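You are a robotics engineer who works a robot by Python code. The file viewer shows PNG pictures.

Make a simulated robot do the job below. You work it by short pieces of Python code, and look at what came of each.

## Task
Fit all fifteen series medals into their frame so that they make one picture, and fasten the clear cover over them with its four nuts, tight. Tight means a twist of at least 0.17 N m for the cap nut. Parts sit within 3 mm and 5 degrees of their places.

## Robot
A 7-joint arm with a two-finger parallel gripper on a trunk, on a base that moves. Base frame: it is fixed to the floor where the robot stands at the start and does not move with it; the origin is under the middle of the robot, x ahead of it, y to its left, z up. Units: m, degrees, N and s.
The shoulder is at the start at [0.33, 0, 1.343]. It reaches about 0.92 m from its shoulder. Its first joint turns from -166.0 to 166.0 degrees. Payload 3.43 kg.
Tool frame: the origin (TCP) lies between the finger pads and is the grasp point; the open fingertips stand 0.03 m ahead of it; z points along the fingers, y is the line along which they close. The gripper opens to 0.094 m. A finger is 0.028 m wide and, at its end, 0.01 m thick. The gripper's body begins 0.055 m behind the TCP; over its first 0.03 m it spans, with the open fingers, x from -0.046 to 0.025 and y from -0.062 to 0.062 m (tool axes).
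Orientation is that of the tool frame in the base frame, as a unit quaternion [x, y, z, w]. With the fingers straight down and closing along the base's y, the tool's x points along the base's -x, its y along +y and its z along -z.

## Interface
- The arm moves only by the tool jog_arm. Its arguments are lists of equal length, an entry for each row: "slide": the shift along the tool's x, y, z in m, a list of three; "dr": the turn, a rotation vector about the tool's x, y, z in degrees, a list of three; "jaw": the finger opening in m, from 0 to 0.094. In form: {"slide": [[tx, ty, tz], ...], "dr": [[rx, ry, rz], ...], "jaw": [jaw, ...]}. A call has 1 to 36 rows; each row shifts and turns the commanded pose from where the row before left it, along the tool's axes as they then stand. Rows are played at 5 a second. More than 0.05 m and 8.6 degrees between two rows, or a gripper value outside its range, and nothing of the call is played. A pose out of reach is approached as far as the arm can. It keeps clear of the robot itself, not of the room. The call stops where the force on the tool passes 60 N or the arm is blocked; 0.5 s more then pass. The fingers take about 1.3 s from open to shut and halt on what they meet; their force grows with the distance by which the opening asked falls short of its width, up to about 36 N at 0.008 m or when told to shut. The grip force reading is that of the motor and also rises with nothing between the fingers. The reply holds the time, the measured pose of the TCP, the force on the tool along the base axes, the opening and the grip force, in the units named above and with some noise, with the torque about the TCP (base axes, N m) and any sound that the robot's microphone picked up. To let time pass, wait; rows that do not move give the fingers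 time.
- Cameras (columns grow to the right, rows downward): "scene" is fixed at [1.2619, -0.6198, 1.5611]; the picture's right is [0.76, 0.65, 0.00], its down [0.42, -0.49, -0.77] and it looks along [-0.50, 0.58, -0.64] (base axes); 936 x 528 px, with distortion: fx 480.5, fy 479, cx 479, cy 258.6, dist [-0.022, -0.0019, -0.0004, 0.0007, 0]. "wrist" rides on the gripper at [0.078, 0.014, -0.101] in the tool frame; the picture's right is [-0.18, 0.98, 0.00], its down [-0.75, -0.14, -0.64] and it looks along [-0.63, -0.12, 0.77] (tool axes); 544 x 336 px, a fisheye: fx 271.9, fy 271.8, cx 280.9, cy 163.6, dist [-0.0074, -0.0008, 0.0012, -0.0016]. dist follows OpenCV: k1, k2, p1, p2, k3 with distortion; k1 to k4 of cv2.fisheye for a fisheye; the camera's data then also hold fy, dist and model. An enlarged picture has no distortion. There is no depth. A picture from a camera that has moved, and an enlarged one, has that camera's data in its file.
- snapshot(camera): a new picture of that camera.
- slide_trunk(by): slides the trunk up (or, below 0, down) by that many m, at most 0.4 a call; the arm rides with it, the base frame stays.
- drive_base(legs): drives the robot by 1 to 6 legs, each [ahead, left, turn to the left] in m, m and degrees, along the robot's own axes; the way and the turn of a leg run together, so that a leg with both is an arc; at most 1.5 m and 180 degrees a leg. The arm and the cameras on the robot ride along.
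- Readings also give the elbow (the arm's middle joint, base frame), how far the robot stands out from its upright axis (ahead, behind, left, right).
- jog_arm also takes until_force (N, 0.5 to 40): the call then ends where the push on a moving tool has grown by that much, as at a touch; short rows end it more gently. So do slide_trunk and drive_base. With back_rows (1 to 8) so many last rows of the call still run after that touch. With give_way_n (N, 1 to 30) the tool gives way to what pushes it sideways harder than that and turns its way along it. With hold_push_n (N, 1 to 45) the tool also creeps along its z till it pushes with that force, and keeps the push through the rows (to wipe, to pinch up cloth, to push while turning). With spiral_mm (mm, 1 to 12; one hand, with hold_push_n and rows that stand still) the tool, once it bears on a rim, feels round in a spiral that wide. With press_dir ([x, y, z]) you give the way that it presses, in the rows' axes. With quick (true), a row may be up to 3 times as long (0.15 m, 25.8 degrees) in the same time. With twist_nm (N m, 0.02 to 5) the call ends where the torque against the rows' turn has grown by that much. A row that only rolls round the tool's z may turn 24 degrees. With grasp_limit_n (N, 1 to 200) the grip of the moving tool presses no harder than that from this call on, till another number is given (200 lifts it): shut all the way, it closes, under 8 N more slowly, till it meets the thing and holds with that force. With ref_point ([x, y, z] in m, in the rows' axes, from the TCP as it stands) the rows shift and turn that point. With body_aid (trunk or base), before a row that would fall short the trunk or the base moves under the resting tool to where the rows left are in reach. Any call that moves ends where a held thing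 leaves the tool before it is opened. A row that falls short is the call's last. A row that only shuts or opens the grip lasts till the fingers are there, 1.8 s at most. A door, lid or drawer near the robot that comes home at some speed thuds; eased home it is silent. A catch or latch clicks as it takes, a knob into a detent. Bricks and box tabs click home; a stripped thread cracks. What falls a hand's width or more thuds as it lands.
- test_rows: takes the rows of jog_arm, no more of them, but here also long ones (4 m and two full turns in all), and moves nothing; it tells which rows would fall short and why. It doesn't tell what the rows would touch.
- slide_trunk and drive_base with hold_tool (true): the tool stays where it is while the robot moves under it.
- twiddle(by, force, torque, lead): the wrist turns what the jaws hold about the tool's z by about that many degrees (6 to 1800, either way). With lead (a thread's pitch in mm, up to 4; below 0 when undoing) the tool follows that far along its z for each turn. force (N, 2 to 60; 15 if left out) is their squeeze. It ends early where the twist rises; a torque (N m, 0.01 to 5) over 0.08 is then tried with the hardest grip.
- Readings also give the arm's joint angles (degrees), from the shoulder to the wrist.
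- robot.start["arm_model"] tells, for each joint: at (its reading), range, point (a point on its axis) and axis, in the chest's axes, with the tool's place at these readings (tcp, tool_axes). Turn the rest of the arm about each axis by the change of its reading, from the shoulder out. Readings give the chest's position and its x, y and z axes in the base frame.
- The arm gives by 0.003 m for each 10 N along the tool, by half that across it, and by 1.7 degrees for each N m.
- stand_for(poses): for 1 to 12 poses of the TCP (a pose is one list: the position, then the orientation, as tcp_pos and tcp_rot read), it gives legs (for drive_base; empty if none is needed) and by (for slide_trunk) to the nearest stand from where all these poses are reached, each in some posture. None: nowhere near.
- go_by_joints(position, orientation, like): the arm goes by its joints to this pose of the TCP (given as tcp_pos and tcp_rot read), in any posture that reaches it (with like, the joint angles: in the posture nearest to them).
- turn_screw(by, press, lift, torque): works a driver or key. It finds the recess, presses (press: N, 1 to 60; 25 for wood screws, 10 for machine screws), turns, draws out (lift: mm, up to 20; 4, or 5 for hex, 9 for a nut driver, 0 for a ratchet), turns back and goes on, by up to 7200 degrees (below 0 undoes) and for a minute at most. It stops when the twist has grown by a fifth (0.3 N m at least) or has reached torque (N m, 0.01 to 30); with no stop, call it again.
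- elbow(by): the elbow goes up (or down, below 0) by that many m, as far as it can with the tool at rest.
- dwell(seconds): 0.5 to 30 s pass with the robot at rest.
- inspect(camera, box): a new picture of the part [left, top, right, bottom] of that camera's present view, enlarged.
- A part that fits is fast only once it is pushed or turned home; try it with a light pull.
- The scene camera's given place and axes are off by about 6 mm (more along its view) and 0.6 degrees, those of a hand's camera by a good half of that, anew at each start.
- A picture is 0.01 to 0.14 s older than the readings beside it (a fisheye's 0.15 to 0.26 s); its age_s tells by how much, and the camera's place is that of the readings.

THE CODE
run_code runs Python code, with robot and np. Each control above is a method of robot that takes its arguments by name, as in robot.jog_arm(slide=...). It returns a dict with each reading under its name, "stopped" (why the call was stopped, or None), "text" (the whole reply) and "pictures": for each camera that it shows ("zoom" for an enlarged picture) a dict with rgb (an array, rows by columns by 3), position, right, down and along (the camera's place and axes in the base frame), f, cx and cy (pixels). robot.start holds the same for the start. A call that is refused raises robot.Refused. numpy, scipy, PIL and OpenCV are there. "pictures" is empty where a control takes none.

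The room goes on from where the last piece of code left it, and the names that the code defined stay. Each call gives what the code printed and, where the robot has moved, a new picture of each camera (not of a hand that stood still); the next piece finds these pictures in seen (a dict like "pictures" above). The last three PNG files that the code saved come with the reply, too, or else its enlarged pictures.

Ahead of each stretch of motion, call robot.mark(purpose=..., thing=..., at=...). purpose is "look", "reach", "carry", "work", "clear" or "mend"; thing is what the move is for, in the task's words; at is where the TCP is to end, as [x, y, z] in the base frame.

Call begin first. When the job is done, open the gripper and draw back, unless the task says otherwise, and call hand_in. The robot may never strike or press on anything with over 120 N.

Request:
begin()

```text
The code runs in /workdir/runs/start0.
t: 0.0
tcp_pos: [0.644, 0.2642, 1.2487]
tcp_rot: [0.0, 1.0, 0.0, -0.001]
force: [0.8, -0.4, 0.3]
wrist_torque: [-0.03, 0.02, 0.02]
gripper_width: 0.0942
grasp_force: 0.0
joint angles: [14.4, 88.5, -68.3, 130.4, 103.3, -107.3, 117.7]
elbow: [0.6974, -0.0629, 1.3481]
trunk travel left (down, up): [-0.538, 0.072]
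robot x, y, heading: [0.0041, -0.0012, -0.0]
stands out: [0.769, 0.45, 0.326, 0.29]
chest position: [0.3302, 0.0002, 1.3431]
chest axes: [[1.0, 0.0, -0.0002], [0.0, 1.0, -0.0001], [0.0002, 0.0001, 1.0]]
at 0 s; pictures: scene, wrist
```

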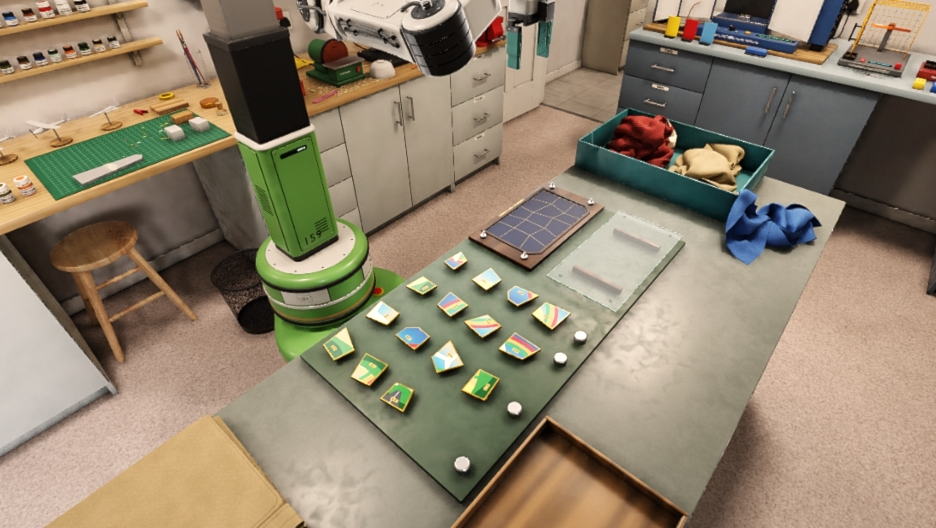

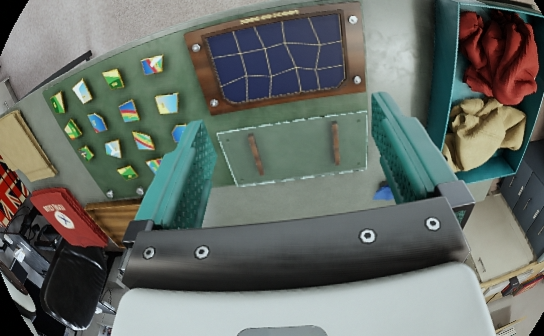

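```python
import numpy as np, cv2, json
from PIL import Image
print({k:(v if k!='pictures' else None) for k,v in robot.start.items() if k not in ('text',)})
for k,p in robot.start['pictures'].items():
    print(k,{a:b for a,b in p.items() if a!='rgb'})
r=robot.inspect(camera='scene',box=[460,170,700,320])
print({a:b for a,b in r['pictures']['zoom'].items() if a!='rgb'}, r['pictures']['zoom']['rgb'].shape)
Image.fromarray(r['pictures']['zoom']['rgb']).save('a.png')
r=robot.inspect(camera='scene',box=[310,240,600,425])
Image.fromarray(r['pictures']['zoom']['rgb']).save('b.png')
r=robot.inspect(camera='wrist',box=[180,0,380,125])
Image.fromarray(r['pictures']['zoom']['rgb']).save('c.png')
```

```text
{'stopped': None, 't': 0.0, 'tcp_pos': [0.644, 0.2642, 1.2487], 'tcp_rot': [0.0, 1.0, 0.0, -0.001], 'force': [0.8, -0.4, 0.3], 'wrist_torque': [-0.03, 0.02, 0.02], 'gripper_width': 0.0942, 'grasp_force': 0.0, 'joint angles': [14.4, 88.5, -68.3, 130.4, 103.3, -107.3, 117.7], 'elbow': [0.6974, -0.0629, 1.3481], 'trunk travel left (down, up)': [-0.538, 0.072], 'robot x, y, heading': [0.0041, -0.0012, -0.0], 'stands out': [0.769, 0.45, 0.326, 0.29], 'chest position': [0.3302, 0.0002, 1.3431], 'chest axes': [[1.0, 0.0, -0.0002], [0.0, 1.0, -0.0001], [0.0002, 0.0001, 1.0]], 'pictures': None, 'arm_model': {'at': [14.43, 88.5, -68.34, 130.39, 103.28, -107.33, 117.71], 'range': [[-164.0, 164.0], [-66.0, 124.0], [-147.0, 147.0], [2.0, 147.0], [-164.0, 164.0], [-115.0, 115.0], [-172.0, 172.0]], 'point': [[-0.0003, -0.0001, 0.1003], [-0.0003, -0.0001, 0.0003], [0.1075, -0.0278, -0.0026], [0.3679, -0.0588, 0.0045], [0.3547, 0.0449, 0.0441], [0.3126, 0.264, 0.1108], [0.3126, 0.264, 0.0408]], 'axis': [[0.0002, 0.0001, -1.0], [-0.2491, -0.9685, -0.0001], [0.9681, -0.2491, -0.0259], [-0.0687,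 -0.3636, 0.929], [-0.4439, 0.8451, 0.2979], [0.8853, 0.465, 0.0002], [0.0001, 0.0002, -1.0]], 'slides': [False, False, False, False, False, False, False], 'tcp': [0.3126, 0.264, -0.0942], 'tool_axes': [[-1.0, -0.0001, -0.0001], [-0.0001, 1.0, 0.0002], [0.0001, 0.0002, -1.0]]}}
scene {'position': array([ 1.2619, -0.6198,  1.5611]), 'right': array([0.7587, 0.6515, 0.    ]), 'down': array([ 0.4176, -0.4863, -0.7675]), 'along': array([-0.5   ,  0.5823, -0.641 ]), 'f': 480.5, 'cx': 479.0, 'cy': 258.6, 'fy': 479.0, 'dist': array([-0.022 , -0.0019, -0.0004,  0.0007,  0.    ]), 'model': 'radial', 'age_s': 0.039}
wrist {'position': array([0.5661, 0.2777, 1.349 ]), 'right': array([0.1832, 0.983 , 0.0012]), 'down': array([ 0.7537, -0.1412,  0.6419]), 'along': array([ 0.6311, -0.1167, -0.7668]), 'f': 271.9, 'cx': 280.9, 'cy': 163.6, 'fy': 271.8, 'dist': array([-0.0074, -0.0008,  0.0012, -0.0016]), 'model': 'fisheye', 'age_s': 0.238}
{'position': array([ 1.2619, -0.6198,  1.5611]), 'right': array([0.7587, 0.6515, 0.    ]), 'down': array([ 0.4176, -0.4863, -0.7675]), 'along': array([-0.5   ,  0.5823, -0.641 ]), 'f': 1670.6, 'cx': 115.0, 'cy': 310.2, 'age_s': 0.039} (526, 936, 3)
at 0 s; pictures: a.png, b.png, c.png
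```

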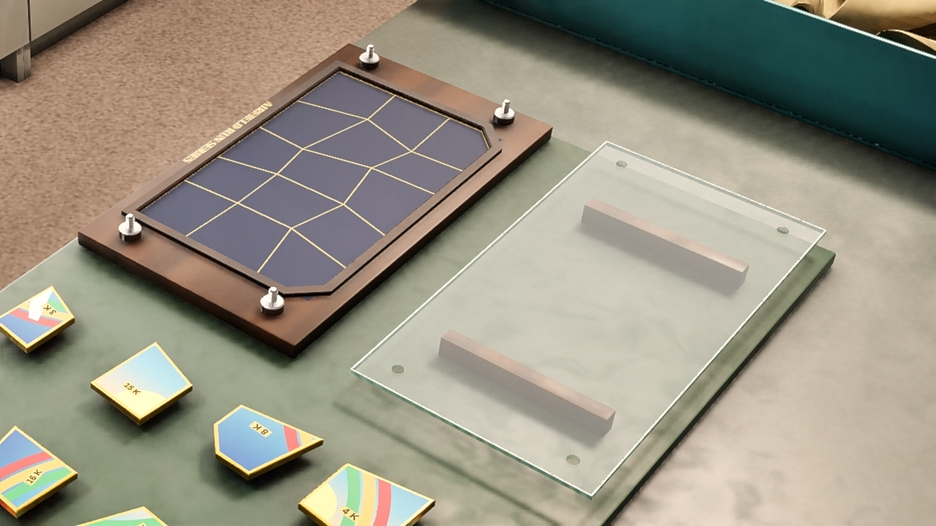

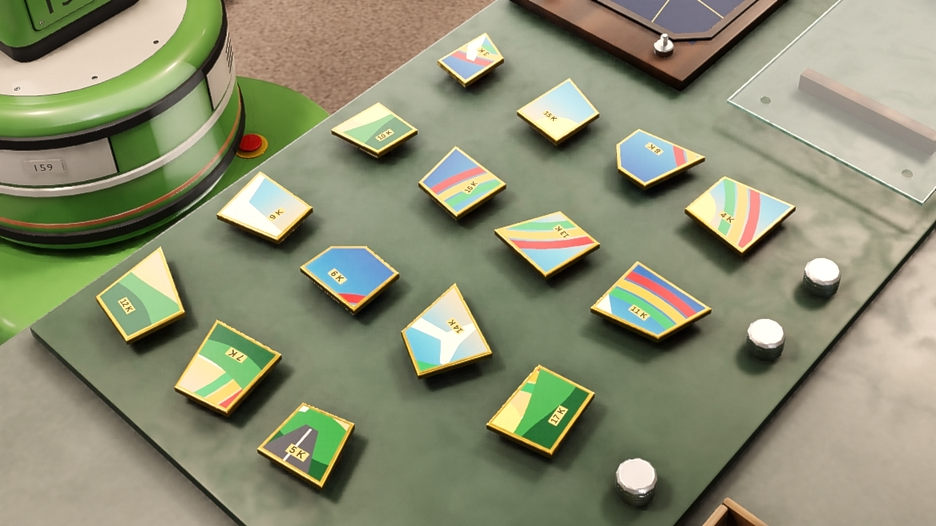

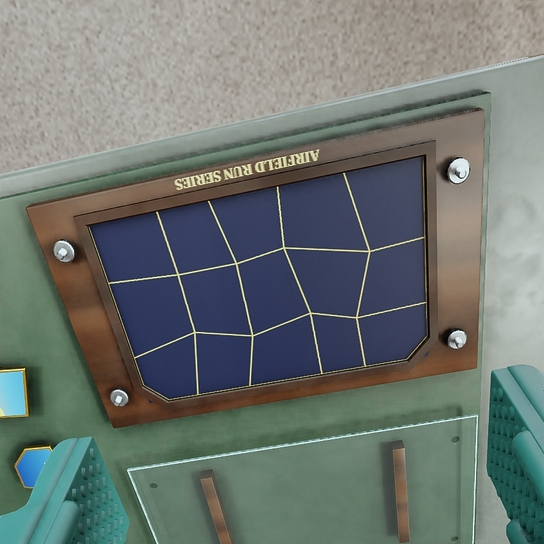

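```python
def zoom(cam,box,name=None):
    r=robot.inspect(camera=cam,box=[int(b) for b in box]); p=r['pictures']['zoom']
    if name: Image.fromarray(p['rgb']).save(name)
    return p
Z={}
Z['s1']=zoom('scene',[310,320,466,418],'a.png')
Z['s2']=zoom('scene',[440,335,596,423],'b.png')
Z['s3']=zoom('scene',[460,215,616,303],'c.png')
for k,p in Z.items(): print(k,p['f'],p['cx'],p['cy'],p['rgb'].shape)
```

```text
s1 2543.5 952.6 -326.3 (526, 936, 3)
s2 2841.5 236.6 -453.5 (526, 936, 3)
s3 2855.3 116.8 260.2 (526, 936, 3)
at 0 s; pictures: a.png, b.png, c.png
```

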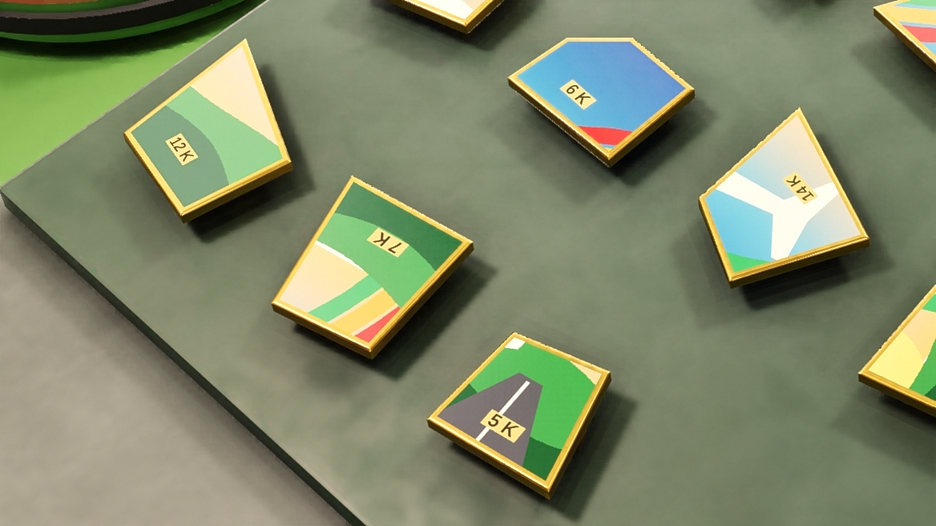

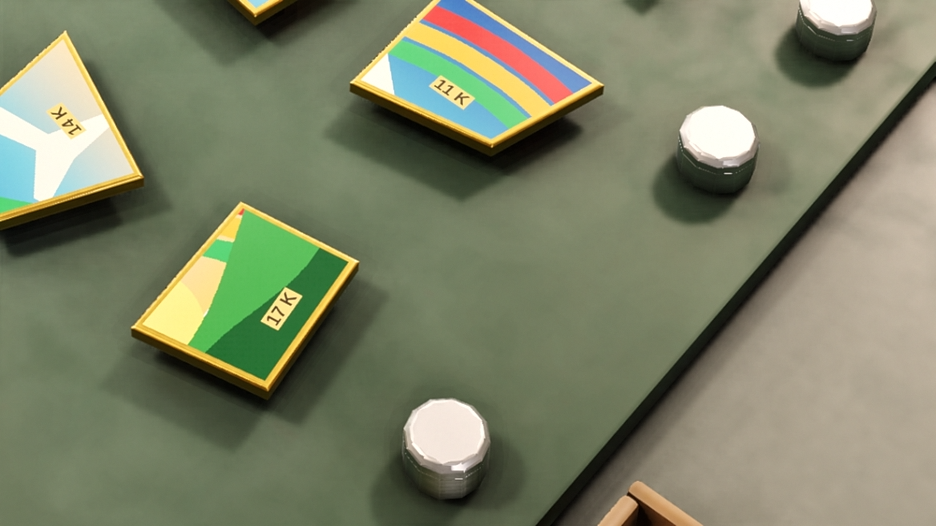

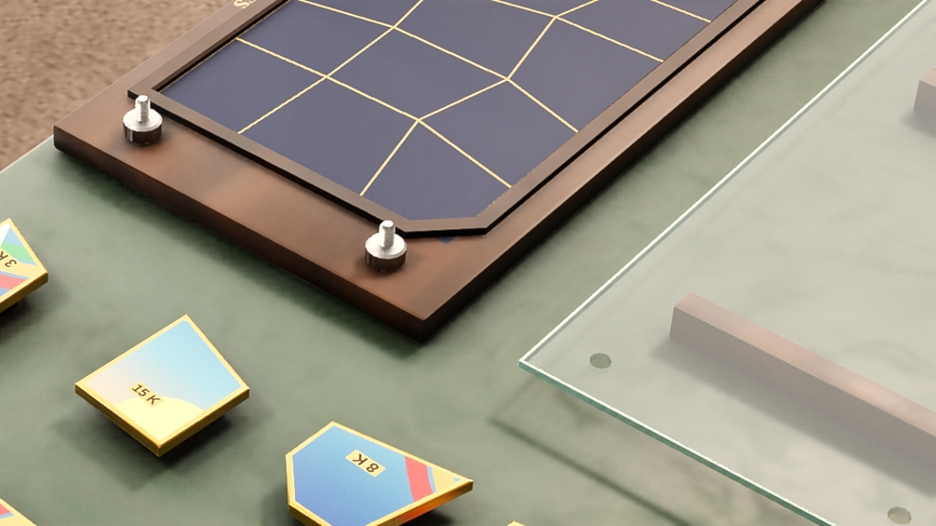

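```python
Z['sf']=zoom('scene',[460,178,616,274],'a.png')
Z['wf']=zoom('wrist',[180,0,372,125],'b.png')
Z['wm']=zoom('wrist',[35,45,200,205],'c.png')
for k in ['sf','wf','wm']:
    p=Z[k]; print(k,{a:b for a,b in p.items() if a!='rgb'},p['rgb'].shape)
```

```text
sf {'position': array([ 1.2619, -0.6198,  1.5611]), 'right': array([0.7587, 0.6515, 0.    ]), 'down': array([ 0.4176, -0.4863, -0.7675]), 'along': array([-0.5   ,  0.5823, -0.641 ]), 'f': 2618.4, 'cx': 145.8, 'cy': 441.2, 'age_s': 0.039} (526, 936, 3)
wf {'position': array([0.5661, 0.2777, 1.349 ]), 'right': array([0.1832, 0.983 , 0.0012]), 'down': array([ 0.7537, -0.1412,  0.6419]), 'along': array([ 0.6311, -0.1167, -0.7668]), 'f': 637.8, 'cx': 287.2, 'cy': 550.6, 'age_s': 0.238} (544, 544, 3)
wm {'position': array([0.5661, 0.2777, 1.349 ]), 'right': array([0.1832, 0.983 , 0.0012]), 'down': array([ 0.7537, -0.1412,  0.6419]), 'along': array([ 0.6311, -0.1167, -0.7668]), 'f': 479.5, 'cx': 692.0, 'cy': 386.1, 'age_s': 0.238} (544, 544, 3)
at 0 s; pictures: a.png, b.png, c.png
```

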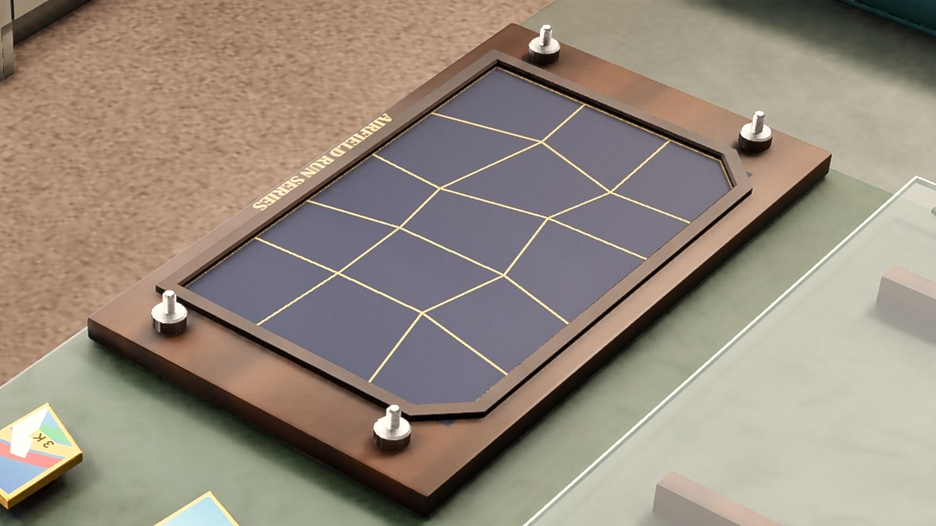

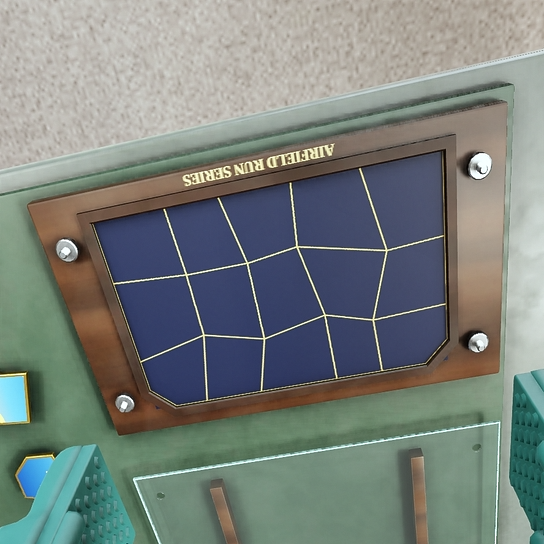

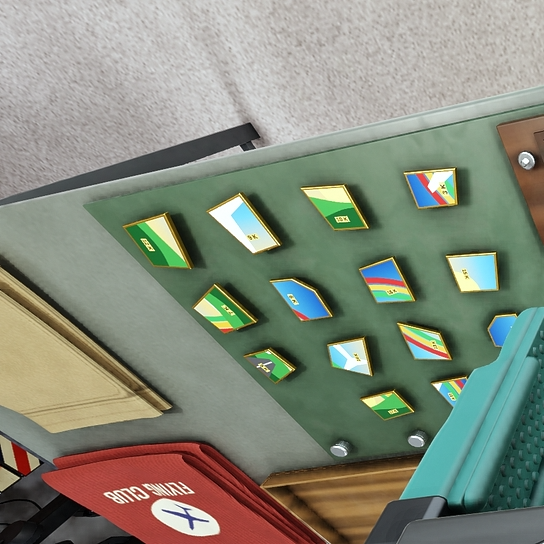

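```python
from scipy.spatial.transform import Rotation as Rot
from scipy.optimize import least_squares
def ray(p,u,v):
    d=p['along']+(u-p['cx'])/p['f']*p['right']+(v-p['cy'])/p['f']*p['down']
    return np.array(p['position']),d/np.linalg.norm(d)
def tri(rs):
    A=np.zeros((3,3));b=np.zeros(3)
    for o,d in rs:
        M=np.eye(3)-np.outer(d,d);A+=M;b+=M@o
    x=np.linalg.solve(A,b)
    return x,[np.linalg.norm(np.cross(x-o,d)) for o,d in rs]
def onz(p,u,v,z):
    o,d=ray(p,u,v);return o+d*(z-o[2])/d[2]
def proj(p,X):
    X=np.asarray(X,float)-p['position']
    zc=X@p['along']
    return np.stack([p['cx']+p['f']*(X@p['right'])/zc,p['cy']+p['f']*(X@p['down'])/zc],-1)
pairs=[((338,273),(187,274)),((400,228),(248,263)),((441,188),(297,247)),((542,142),(386,250)),
((422,312),(204,335)),((505,275),(265,338)),((548,217),(325,315)),((611,193),(374,320))]
for a,b in pairs:
    x,e=tri([ray(Z['sf'],*a),ray(Z['wf'],*b)]);print(x.round(4),np.round(e,4))
print('studs')
for a,b in [((169,293),(63,248)),((393,408),(122,403)),((547,27),(483,163)),((759,113),(481,341))]:
    x,e=tri([ray(Z['sf'],*a),ray(Z['wf'],*b)]);print(x.round(4),np.round(e,4))
print('board')
for a,b in [((88,318),(28,203)),((428,497),(119,436)),((514,23),(507,100)),((831,155),(500,373))]:
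    x,e=tri([ray(Z['sf'],*a),ray(Z['wf'],*b)]);print(x.round(4),np.round(e,4))
print('12K')
for a,b in [((124,134),(124,227)),((246,39),(166,212)),((291,161),(190,268)),((184,214),(153,265))]:
    x,e=tri([ray(Z['s1'],*a),ray(Z['wm'],*b)]);print(x.round(4),np.round(e,4))
print('mat',tri([ray(Z['s1'],0,190),ray(Z['wm'],83,204)]))
print('cover',tri([ray(Z['s3'],520,362),ray(Z['wf'],134,478)]),tri([ray(Z['sf'],917,177),ray(Z['wf'],499,422)]))
```

```text
[0.6965 0.1765 0.8496] [0.0015 0.0015]
[0.6972 0.2233 0.8502] [0.0014 0.0014]
[0.693  0.2611 0.8514] [0.001 0.001]
[0.7072 0.3248 0.8518] [0.0005 0.0005]
[0.7436 0.1769 0.8503] [0.0014 0.0014]
[0.7553 0.2243 0.8501] [0.0009 0.0009]
[0.7454 0.274  0.8516] [0.001 0.001]
[0.7565 0.3111 0.851 ] [0.0009 0.0009]
studs
[0.66   0.0984 0.8644] [0.0009 0.0009]
[0.7829 0.0982 0.8638] [0.0001 0.0001]
[0.662  0.3908 0.8687] [0.0009 0.0009]
[0.7841 0.3916 0.8672] [0.0018 0.0018]
board
[0.6302 0.0789 0.8467] [0.002 0.002]
[0.8189 0.0779 0.848 ] [0.0014 0.0014]
[0.6321 0.409  0.8514] [0.0001 0.0001]
[0.8196 0.4091 0.8507] [0.0009 0.0009]
12K
[ 0.6484 -0.3598  0.8447] [0.003 0.003]
[ 0.6433 -0.3024  0.8435] [0.0027 0.0027]
[ 0.7029 -0.3287  0.845 ] [0.0018 0.0018]
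[ 0.6925 -0.3677  0.8441] [0.0016 0.0016]
mat (array([ 0.62210727, -0.39892036,  0.82894487]), [np.float64(0.0024234553558089957), np.float64(0.0024234553558090915)])
cover (array([0.86164542, 0.07795655, 0.85212768]), [np.float64(0.0010693203929602758), np.float64(0.0010693203929603308)]) (array([0.86333782, 0.40895661, 0.8564899 ]), [np.float64(0.0004035119834535735), np.float64(0.00040351198345376055)])
at 0 s; pictures: none, as the robot has not moved
```

```python
MP={'3':(456,261),'15':(487,279),'8':(521,295),'4':(551,316),'10':(422,286),'16':(452,304),'13':(483,325),'11':(520,347),'9':(383,313),'6':(413,337),'14':(447,357),'17':(481,384),'12':(339,344),'7':(370,369),'5':(398,397)}
SM={}
for k,(u,v) in MP.items():
    SM[k]=zoom('scene',[u-70,v-40,u+70,v+40])
def rect(p,c,z,half=(0.05,0.05),res=0.0002):
    # top view: image right = +y, image down = +x
    nx=int(round(2*half[0]/res));ny=int(round(2*half[1]/res))
    xs=c[0]-half[0]+np.arange(nx)*res; ys=c[1]-half[1]+np.arange(ny)*res
    X,Y=np.meshgrid(xs,ys,indexing='ij')
    uv=proj(p,np.stack([X,Y,np.full_like(X,z)],-1)).astype(np.float32)
    return cv2.remap(p['rgb'],uv[...,0],uv[...,1],cv2.INTER_CUBIC)
MC={}
tiles=[]
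for k in MP:
    MC[k]=onz(SM[k],468,263,0.846)
    im=rect(SM[k],MC[k],0.846,res=0.00033333).copy()
    cv2.putText(im,k,(5,25),0,0.9,(255,255,255),2)
    tiles.append(im);print(k,MC[k].round(3))
Image.fromarray(np.vstack([np.hstack(tiles[i*5:i*5+5]) for i in range(3)])).save('a.png')
Image.fromarray(rect(Z['sf'],(0.725,0.244),0.8508,(0.11,0.18),0.00033333)).save('b.png')
Image.fromarray(rect(Z['wf'],(0.725,0.244),0.8508,(0.11,0.18),0.00033333)).save('c.png')
```

```text
3 [ 0.669 -0.012  0.846]
15 [ 0.764 -0.012  0.846]
8 [ 0.851 -0.004  0.846]
4 [ 0.934 -0.014  0.846]
10 [ 0.671 -0.122  0.846]
16 [ 0.758 -0.12   0.846]
13 [ 0.845 -0.122  0.846]
11 [ 0.935 -0.119  0.846]
9 [ 0.669 -0.231  0.846]
6 [ 0.762 -0.235  0.846]
14 [ 0.846 -0.227  0.846]
17 [ 0.933 -0.232  0.846]
12 [ 0.667 -0.34   0.846]
7 [ 0.759 -0.339  0.846]
5 [ 0.842 -0.346  0.846]
at 0 s; pictures: a.png, b.png, c.png
```

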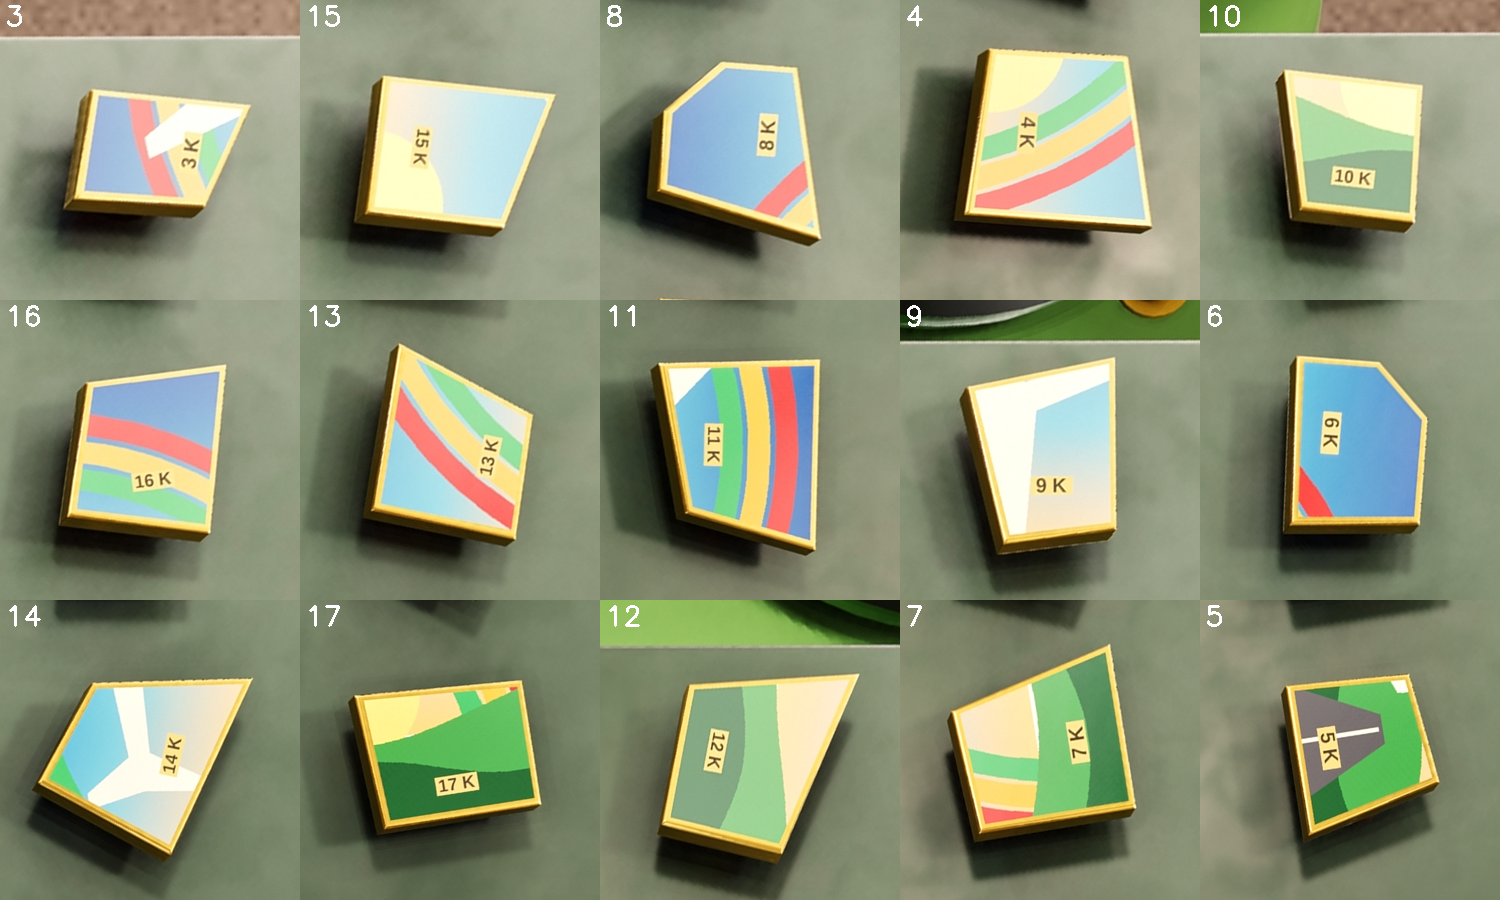

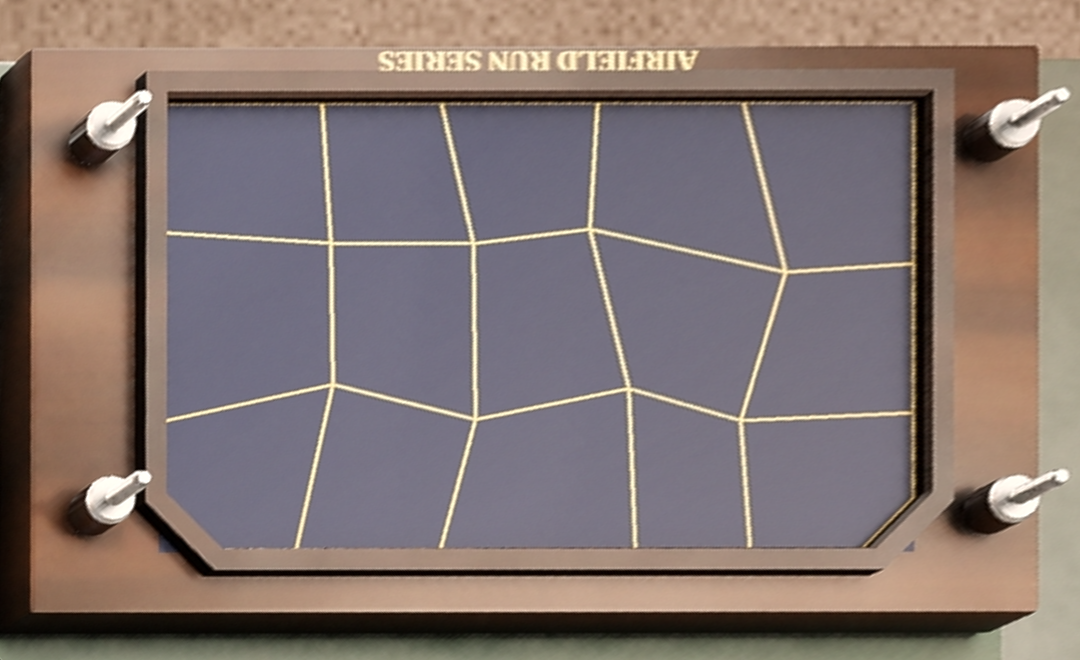

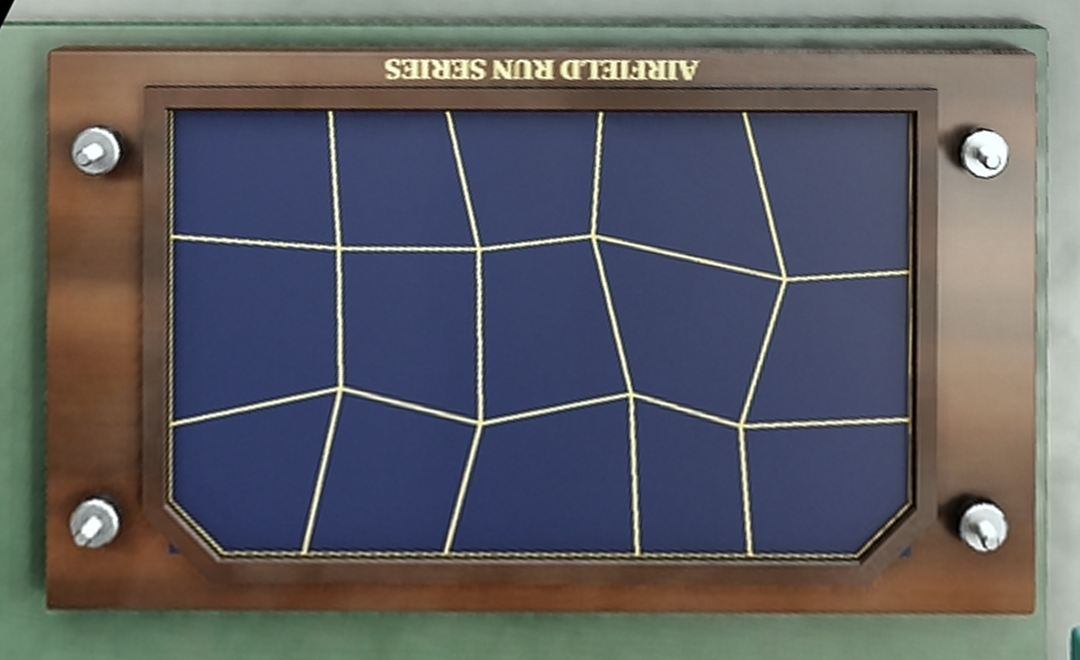

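```python
Z['sc']=zoom('scene',[535,205,700,320],'a.png')
Z['wc']=zoom('wrist',[205,100,380,200],'b.png')
Z['wg']=zoom('wrist',[110,70,490,300],'c.png')
```

```text
at 0 s; pictures: a.png, b.png, c.png
```

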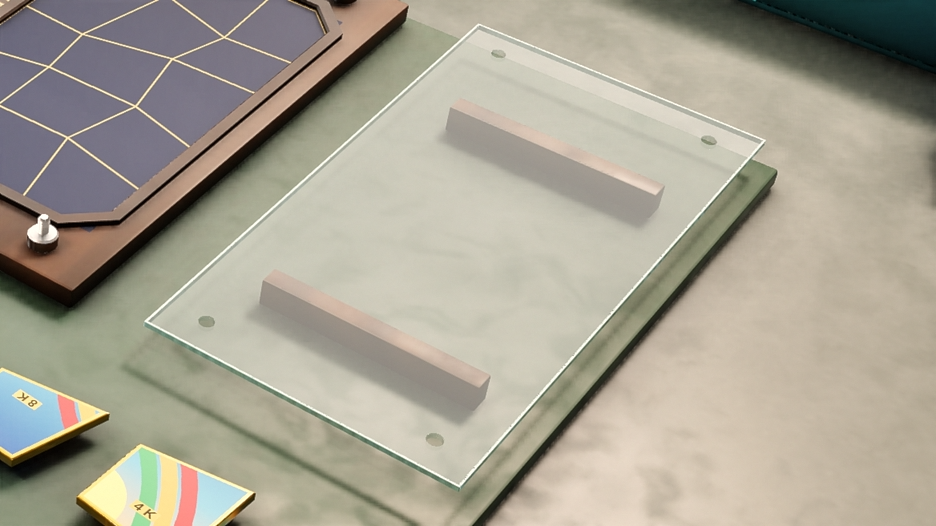

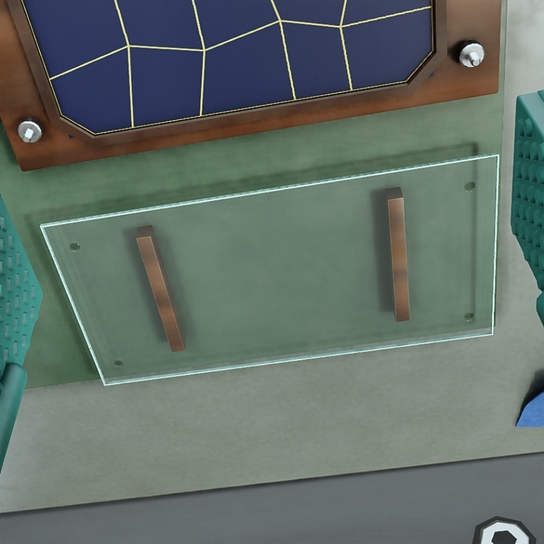

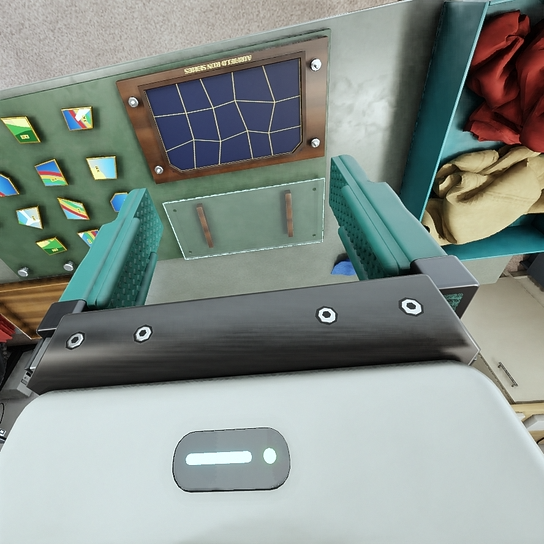

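```python
for n,a,b in [('c1',(145,322),(41,226)),('c2',(478,25),(498,155)),('c3',(765,140),(493,333)),('c4',(459,486),(104,384)),
 ('h1',(206,321),(75,246)),('h2',(498,53),(470,186)),('h3',(708,140),(469,317)),('h4',(434,439),(118,363)),
 ('bar1top',(263,280),(137,238)),('bar1top',(479,389),(173,351)),('bar1top',(490,378),(185,350)),('bar1bot',(260,302),(136,227)),('bar2top',(449,107),(388,198)),('bar2top',(665,187),(409,320))]:
    x,e=tri([ray(Z['sc'],*a),ray(Z['wc'],*b)]);print(n,x.round(4),np.round(e,4))
Z['wl']=zoom('wrist',[140,110,230,200],'a.png')
Z['wr']=zoom('wrist',[360,80,450,170],'b.png')
Z['sg']=zoom('scene',[440,0,600,90],'c.png')
S0=robot.start['pictures']['scene']
def rayS(u,v,p=S0):
    K=np.array([[p['f'],0,p['cx']],[0,p['fy'],p['cy']],[0,0,1]])
    x,y=cv2.undistortPoints(np.array([[[u,v]]],float),K,p['dist'])[0,0]
    d=p['along']+x*p['right']+y*p['down'];return p['position'],d/np.linalg.norm(d)
for n,uv,z in [('tblcorner',(846,204),0.825),('tblfar',(690,515),0.825),('near',(218,415),0.825),('near2',(575,167),0.825),('bin',(577,165),0.825),('bin2',(728,222),0.825),('cloth',(728,245),0.825),('cloth',(750,263),0.825),('matc',(462,502),0.825),('tray',(547,417),0.86),('nut1',(462,462),0.85),('nut2',(514,407),0.85),('nut3',(560,357),0.85),('nut4',(580,335),0.85)]:
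    o,d=rayS(*uv);print(n,(o+d*(z-o[2])/d[2]).round(3))
```

```text
c1 [0.8621 0.0775 0.8529] [0.0014 0.0014]
c2 [0.8631 0.4087 0.8567] [0.0001 0.0001]
c3 [1.0313 0.4101 0.8554] [0.0009 0.0009]
c4 [1.0304 0.0771 0.8528] [0.0002 0.0002]
h1 [0.8841 0.097  0.8532] [0.0011 0.0011]
h2 [0.885  0.3901 0.8566] [0.0003 0.0003]
h3 [1.0087 0.3899 0.8563] [0.0003 0.0003]
h4 [1.0076 0.0961 0.8533] [0.0004 0.0004]
bar1top [0.8873 0.1441 0.8505] [0.0011 0.0011]
bar1top [1.0061 0.1441 0.8493] [0.0007 0.0007]
bar1top [1.0065 0.1544 0.8495] [0.0008 0.0008]
bar1bot [0.8872 0.1428 0.8365] [0.0001 0.0001]
bar2top [0.8868 0.3326 0.8521] [0.0001 0.0001]
bar2top [1.007  0.3427 0.8517] [0.0003 0.0003]
tblcorner [1.313 0.902 0.825]
tblfar [ 1.306 -0.196  0.825]
near [ 0.621 -0.567  0.825]
near2 [0.624 0.581 0.825]
bin [0.622 0.596 0.825]
bin2 [1.089 0.593 0.825]
cloth [1.123 0.492 0.825]
cloth [1.187 0.456 0.825]
matc [ 1.039 -0.399  0.825]
tray [ 1.063 -0.218  0.86 ]
nut1 [ 1.006 -0.362  0.85 ]
nut2 [ 1.007 -0.233  0.85 ]
nut3 [ 1.007 -0.093  0.85 ]
nut4 [ 1.007 -0.022  0.85 ]
at 0 s; pictures: a.png, b.png, c.png
```

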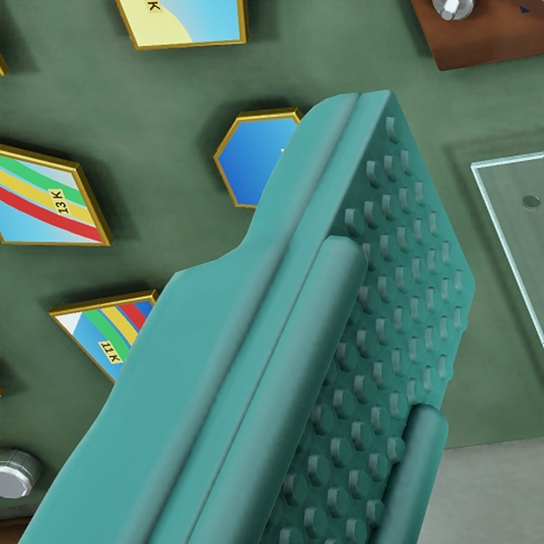

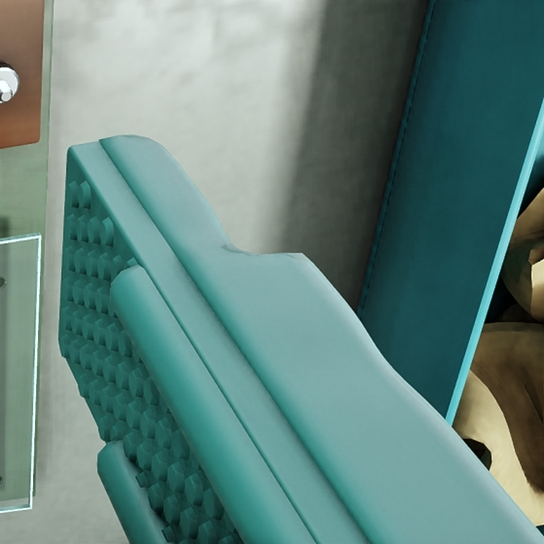

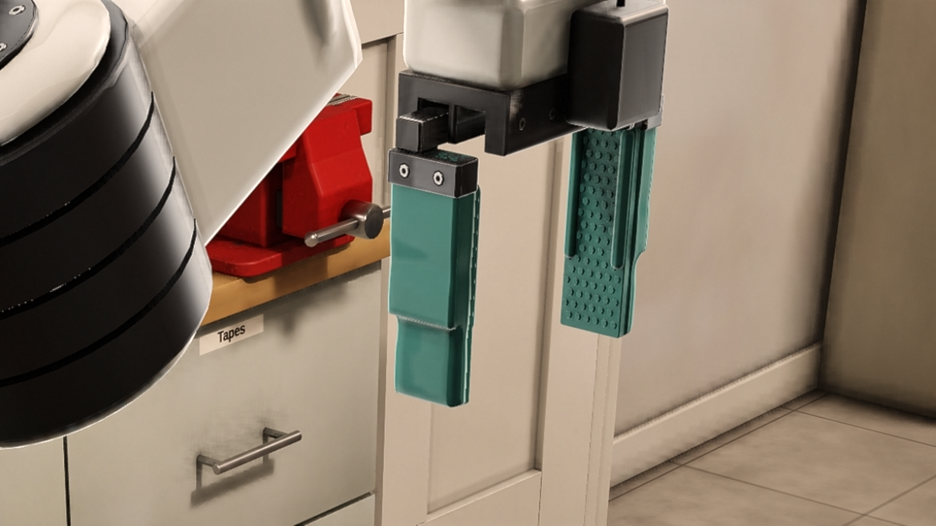

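```python
import time
MT={'3':[(92,90),(251,105),(203,206),(78,196)],'15':[(383,76),(555,95),(503,226),(366,211)],
'8':[(723,62),(797,68),(820,237),(660,187),(665,110)],'4':[(989,49),(1128,56),(1151,226),(966,211)],
'10':[(1284,70),(1423,85),(1415,221),(1300,207)],'16':[(86,382),(226,365),(210,532),(70,512)],
'13':[(400,344),(533,414),(515,537),(372,508)],'11':[(660,363),(820,360),(815,548),(686,512)],
'9':[(968,388),(1115,357),(1116,529),(1007,539)],'6':[(1296,356),(1379,362),(1427,417),(1419,521),(1293,521)],
'14':[(93,684),(252,679),(171,851),(40,781)],'17':[(354,697),(522,680),(541,803),(384,827)],
'12':[(689,686),(859,674),(782,852),(663,829)],'7':[(953,712),(1110,644),(1135,806),(980,831)],'5':[(1286,687),(1409,675),(1438,781),(1311,833)]}
keys=list(MP)
MV={}
for i,k in enumerate(keys):
    a=np.array(MT[k],float)-[300*(i%5),300*(i//5)]
    MV[k]=np.stack([MC[k][0]-0.05+a[:,1]/3000,MC[k][1]-0.05+a[:,0]/3000],1)
L=np.array([[(170,108),(331,108),(448,108),(602,108),(744,108),(912,108)],
[(170,236),(339,248),(479,249),(594,236),(785,279),(912,272)],
[(170,424),(341,388),(480,425),(631,394),(741,426),(912,419)],
[(170,553),(305,553),(446,553),(638,553),(750,553),(912,553)]],float)
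def px2w(a): a=np.array(a,float); return np.stack([0.615+a[...,1]/3000,0.064+a[...,0]/3000],-1)
LW=px2w(L)
CELL={}
for r in range(3):
    for c in range(5):
        P=[LW[r,c],LW[r,c+1],LW[r+1,c+1],LW[r+1,c]]
        if (r,c)==(2,0): P=P[:3]+[px2w((222,553)),px2w((170,502))]
        if (r,c)==(2,4): P=P[:2]+[px2w((912,503)),px2w((858,553)),P[3]]
        CELL[(r,c)]=np.array(P)
def rigid2(A,B):
    a=A.mean(0);b=B.mean(0);H=(A-a).T@(B-b)
    th=np.arctan2(H[0,1]-H[1,0],H[0,0]+H[1,1]);R=R2(th)
    return th,b-R@a,np.sqrt((((A-a)@R.T+b-B)**2).sum(1).mean())
def R2(t): return np.array([[np.cos(t),-np.sin(t)],[np.sin(t),np.cos(t)]])
MATCH={}
for k in keys:
    res=[]
    for c,P in CELL.items():
        if len(P)!=len(MV[k]): continue
        for s in range(len(P)):
            th,t,e=rigid2(np.roll(MV[k],s,0),P);res.append((e,c,s,th,t))
    res.sort(key=lambda x:x[0]);MATCH[k]=res[0]
    print(k,[(round(e*1000,2),c,round(np.degrees(th))) for e,c,s,th,t in res[:3]])
res_=0.00025
xs=0.64+np.arange(680)*res_;ys=0.11+np.arange(1080)*res_
X,Y=np.meshgrid(xs,ys,indexing='ij');out=np.zeros((680,1080,3),np.uint8)
for k in keys:
    e,c,s,th,t=MATCH[k]
    Q=(np.stack([X,Y],-1)-t)@R2(th)
    uv=proj(SM[k],np.concatenate([Q,np.full(X.shape+(1,),0.846)],-1)).astype(np.float32)
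    im=cv2.remap(SM[k]['rgb'],uv[...,0],uv[...,1],cv2.INTER_LINEAR)
    V=MV[k]@R2(th).T+t
    m=np.zeros(X.shape,np.uint8);cv2.fillPoly(m,[np.round(np.stack([(V[:,1]-0.11)/res_,(V[:,0]-0.64)/res_],1)).astype(np.int32)],1)
    out[m>0]=im[m>0]
Image.fromarray(out[::-1,::-1]).save('a.png')
```

```text
3 [(np.float64(0.74), (2, 3), 98), (np.float64(4.77), (0, 1), -75), (np.float64(5.1), (0, 1), 104)]
15 [(np.float64(0.72), (1, 1), -83), (np.float64(2.44), (1, 4), -172), (np.float64(4.18), (2, 2), -170)]
8 [(np.float64(0.94), (2, 0), 95), (np.float64(6.82), (2, 4), -173), (np.float64(11.8), (2, 4), 109)]
4 [(np.float64(0.83), (1, 0), -86), (np.float64(2.64), (0, 4), -174), (np.float64(4.78), (2, 1), -98)]
10 [(np.float64(0.92), (0, 1), -174), (np.float64(2.68), (0, 2), 6), (np.float64(4.01), (0, 1), 6)]
16 [(np.float64(0.38), (2, 1), 173), (np.float64(3.14), (0, 2), 97), (np.float64(3.78), (0, 1), -83)]
13 [(np.float64(0.77), (1, 4), 102), (np.float64(2.48), (1, 1), -169), (np.float64(4.72), (2, 1), -86)]
11 [(np.float64(0.63), (2, 2), -89), (np.float64(3.32), (1, 1), -2), (np.float64(4.29), (1, 4), -91)]
9 [(np.float64(1.3), (1, 2), 180), (np.float64(2.65), (0, 0), -98), (np.float64(4.49), (0, 4), -4)]
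6 [(np.float64(0.94), (2, 4), -86), (np.float64(6.77), (2, 0), -179), (np.float64(11.5), (2, 0), -101)]
14 [(np.float64(1.12), (1, 3), 102), (np.float64(4.54), (2, 1), -171), (np.float64(5.16), (0, 3), -72)]
17 [(np.float64(0.95), (0, 0), 171), (np.float64(2.44), (0, 0), -9), (np.float64(2.77), (1, 2), 89)]
12 [(np.float64(1.27), (0, 3), -80), (np.float64(5.02), (1, 4), -173), (np.float64(5.04), (1, 2), -161)]
7 [(np.float64(1.29), (0, 4), 81), (np.float64(3.86), (1, 2), -96), (np.float64(3.93), (1, 0), 169)]
5 [(np.float64(1.4), (0, 2), -99), (np.float64(3.07), (0, 1), 81), (np.float64(4.53), (2, 1), -24)]
at 0 s; pictures: a.png
```

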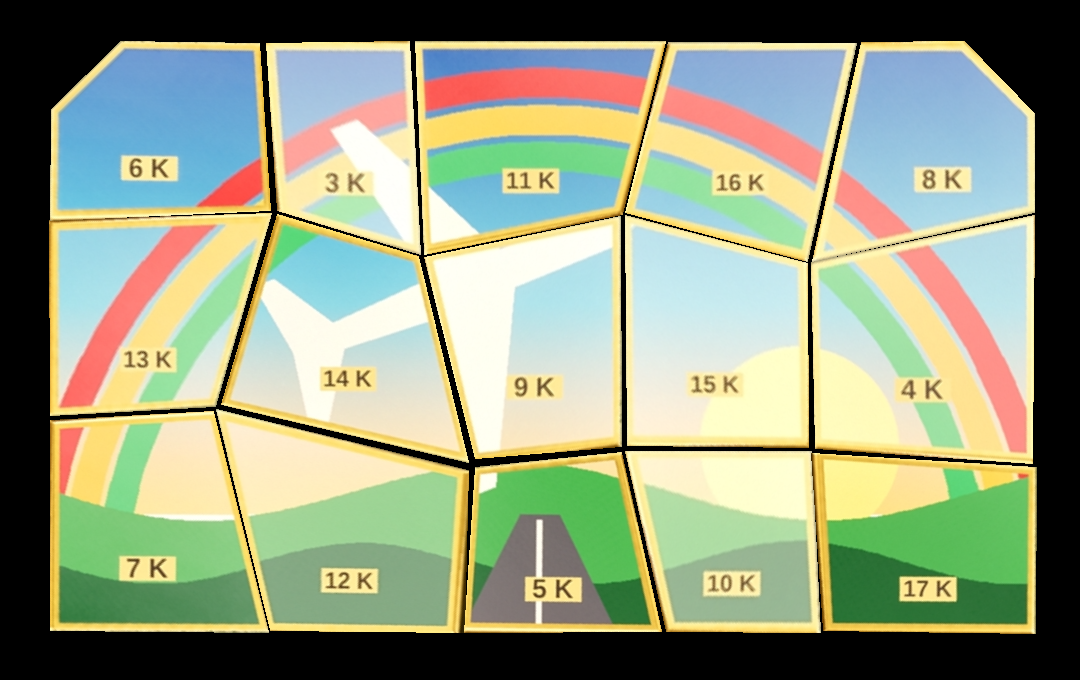

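```python
def area_centroid(P):
    x,y=P.T;x1,y1=np.roll(P,-1,0).T;c=x*y1-x1*y;A=c.sum()/2
    return abs(A),np.array([((x+x1)*c).sum(),((y+y1)*c).sum()])/(6*A)
for k in keys:
    e,c,s,th,t=MATCH[k];P=CELL[c];A,g=area_centroid(P);n=len(P)
    E=[(P[i],P[(i+1)%n]) for i in range(n)]
    N=[]
    for a,b in E:
        d=(b-a)/np.linalg.norm(b-a);nn=np.array([d[1],-d[0]]);nn*=np.sign(nn@(a-g));N.append(nn)
    out=[]
    for i in range(n):
        for j in range(i+1,n):
            al=np.degrees(np.arccos(-N[i]@N[j]))
            if al<30:
                u=N[i]-N[j];u/=np.linalg.norm(u);w=np.array([-u[1],u[0]])
                ri=sorted([(E[i][0]-g)@w,(E[i][1]-g)@w]);rj=sorted([(E[j][0]-g)@w,(E[j][1]-g)@w])
                out.append(f"({i},{j}) a={al:.1f} dir={np.degrees(np.arctan2(u[1],u[0]))%180:.0f} w={1000*(N[i]@(E[i][0]-g)+N[j]@(E[j][0]-g)):.0f} span={1000*max(ri[0],rj[0]):.0f},{1000*min(ri[1],rj[1]):.0f}")
    print(k,c,round(np.degrees(th)),' | '.join(out))
for i in range(6):
    r=robot.snapshot(camera='wrist');print({a:b for a,b in r.items() if a in('t','tcp_pos','tcp_rot','force','gripper_width')},r['pictures']['wrist']['position'],r['pictures']['wrist']['along'])
print(r.keys())
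```

```text
3 (2, 3) 98 (0,2) a=16.2 dir=172 w=47 span=-15,13 | (1,3) a=1.5 dir=93 w=37 span=-23,17
15 (1, 1) -83 (0,2) a=14.5 dir=172 w=52 span=-19,21 | (1,3) a=0.5 dir=91 w=46 span=-20,26
8 (2, 0) 95 (0,2) a=11.9 dir=6 w=48 span=-14,13 | (1,4) a=12.3 dir=84 w=50 span=-13,13
4 (1, 0) -86 (0,2) a=16.0 dir=4 w=54 span=-29,25 | (1,3) a=0.8 dir=90 w=57 span=-21,25
10 (0, 1) -174 (0,2) a=0.4 dir=180 w=47 span=-16,20 | (1,3) a=9.1 dir=98 w=42 span=-20,22
16 (2, 1) 173 (0,2) a=14.9 dir=173 w=50 span=-22,20 | (1,3) a=2.6 dir=76 w=47 span=-20,24
13 (1, 4) 102 (0,2) a=0.8 dir=3 w=49 span=-24,16 | (1,3) a=16.7 dir=82 w=49 span=-18,22
11 (2, 2) -89 (0,2) a=11.6 dir=6 w=47 span=-26,22 | (1,3) a=17.4 dir=84 w=56 span=-20,17
9 (1, 2) 180 (0,2) a=5.2 dir=9 w=56 span=-21,18 | (1,3) a=12.9 dir=97 w=45 span=-25,29
6 (2, 4) -86 (0,3) a=2.3 dir=1 w=43 span=-10,26 | (1,4) a=4.1 dir=92 w=56 span=-7,20
14 (1, 3) 102 (0,2) a=3.5 dir=166 w=49 span=-25,13 | (1,3) a=29.8 dir=88 w=50 span=-23,17
17 (0, 0) 171 (0,2) a=4.1 dir=178 w=45 span=-25,27 | (1,3) a=3.3 dir=92 w=55 span=-19,22
12 (0, 3) -80 (0,2) a=12.7 dir=174 w=49 span=-17,28 | (1,3) a=17.1 dir=95 w=54 span=-14,24
7 (0, 4) 81 (0,2) a=3.2 dir=2 w=56 span=-24,18 | (1,3) a=13.5 dir=97 w=49 span=-28,24
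5 (0, 2) -99 (0,2) a=6.4 dir=3 w=45 span=-20,18 | (1,3) a=16.0 dir=94 w=45 span=-23,19
{} [0.5661 0.2777 1.349 ] [ 0.6311 -0.1167 -0.7668]
{} [0.5661 0.2777 1.349 ] [ 0.6311 -0.1167 -0.7668]
{} [0.5661 0.2777 1.349 ] [ 0.6311 -0.1167 -0.7668]
{} [0.5661 0.2777 1.349 ] [ 0.6311 -0.1167 -0.7668]
{} [0.5661 0.2777 1.349 ] [ 0.6311 -0.1167 -0.7668]
{} [0.5661 0.2777 1.349 ] [ 0.6311 -0.1167 -0.7668]
dict_keys(['stopped', 'text', 'taken', 'pictures'])
at 0 s; pictures: none, as the robot has not moved
```

```python
R0=np.diag([-1.,1,-1])
def Rz(d): return Rot.from_euler('z',d,degrees=True).as_matrix()
def Ry(d): return Rot.from_euler('y',d,degrees=True).as_matrix()
def Rx(d): return Rot.from_euler('x',d,degrees=True).as_matrix()
def Rdown(psi): return Rz(psi)@R0
def q(R): return Rot.from_matrix(R).as_quat().tolist()
def pose(p,R): return [float(x) for x in p]+q(R)
ps=[pose([*MC[k][:2],0.875],Rdown(90)) for k in ['3','4','17','12','5','11']]+[pose([0.67,0.34,0.885],Rdown(90)),pose([0.78,0.34,0.885],Rdown(90)),pose([0.935,-0.23,0.93],Rdown(90))]
print(robot.stand_for(poses=ps)['text'])
ps2=[pose([1.007,y,0.865],Rdown(90)) for y in (-0.362,-0.233,-0.093,-0.022)]+[pose([x,y,0.89],Rdown(90)) for x in (0.661,0.784) for y in (0.098,0.391)]
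print(robot.stand_for(poses=ps2)['text'])
def Rtilt(th,flip=False):
    # tool z along +x, th degrees below level; tool y upright
    z=np.array([np.cos(np.radians(th)),0,-np.sin(np.radians(th))]);x=np.array([0,1.,0])*(-1 if flip else 1);y=np.cross(z,x)
    return np.stack([x,y,z],1)
for fl in (False,True):
    ps3=[pose([0.848,0.244,0.865],Rtilt(38,fl)),pose([0.848,0.244,0.90],Rtilt(15,fl)),pose([0.637,0.244,0.92],Rtilt(0,fl)),pose([0.637,0.244,0.86],Rtilt(0,fl)),pose([0.60,0.244,0.86],Rtilt(0,fl))]
    print(fl,robot.stand_for(poses=ps3)['text'])
cur_p=np.array(robot.start['tcp_pos']);cur_R=Rot.from_quat(robot.start['tcp_rot']).as_matrix()
def rows_between(p0,Ra,way):
    sl=[];dr=[];jw=[]
    for p,R,j in way:
        p=np.asarray(p,float)
        sl.append((Ra.T@(p-p0)).tolist());dr.append(np.degrees(Rot.from_matrix(Ra.T@R).as_rotvec()).tolist());jw.append(float(j))
        p0,Ra=p,R
    return dict(slide=sl,dr=dr,jaw=jw)
r=robot.test_rows(**rows_between(cur_p,cur_R,[([0.764,-0.012,0.93],Rdown(83),0.06),([0.764,-0.012,0.875],Rdown(83),0.06),([0.935,-0.232,0.93],Rdown(90),0.06),([0.935,-0.232,0.875],Rdown(90),0.06)]))
print(r)
```

```text
legs: [[0.15, 0.0, 0.0]]
by: 0.0
legs: [[0.225, -0.075, 0.0]]
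by: -0.1
False legs: []
by: 0.0
True legs: []
by: 0.0
{'stopped': None, 'text': 'every row is in reach', 'every row is in reach': '', 'pictures': {}}
at 0 s; pictures: scene, wrist
```

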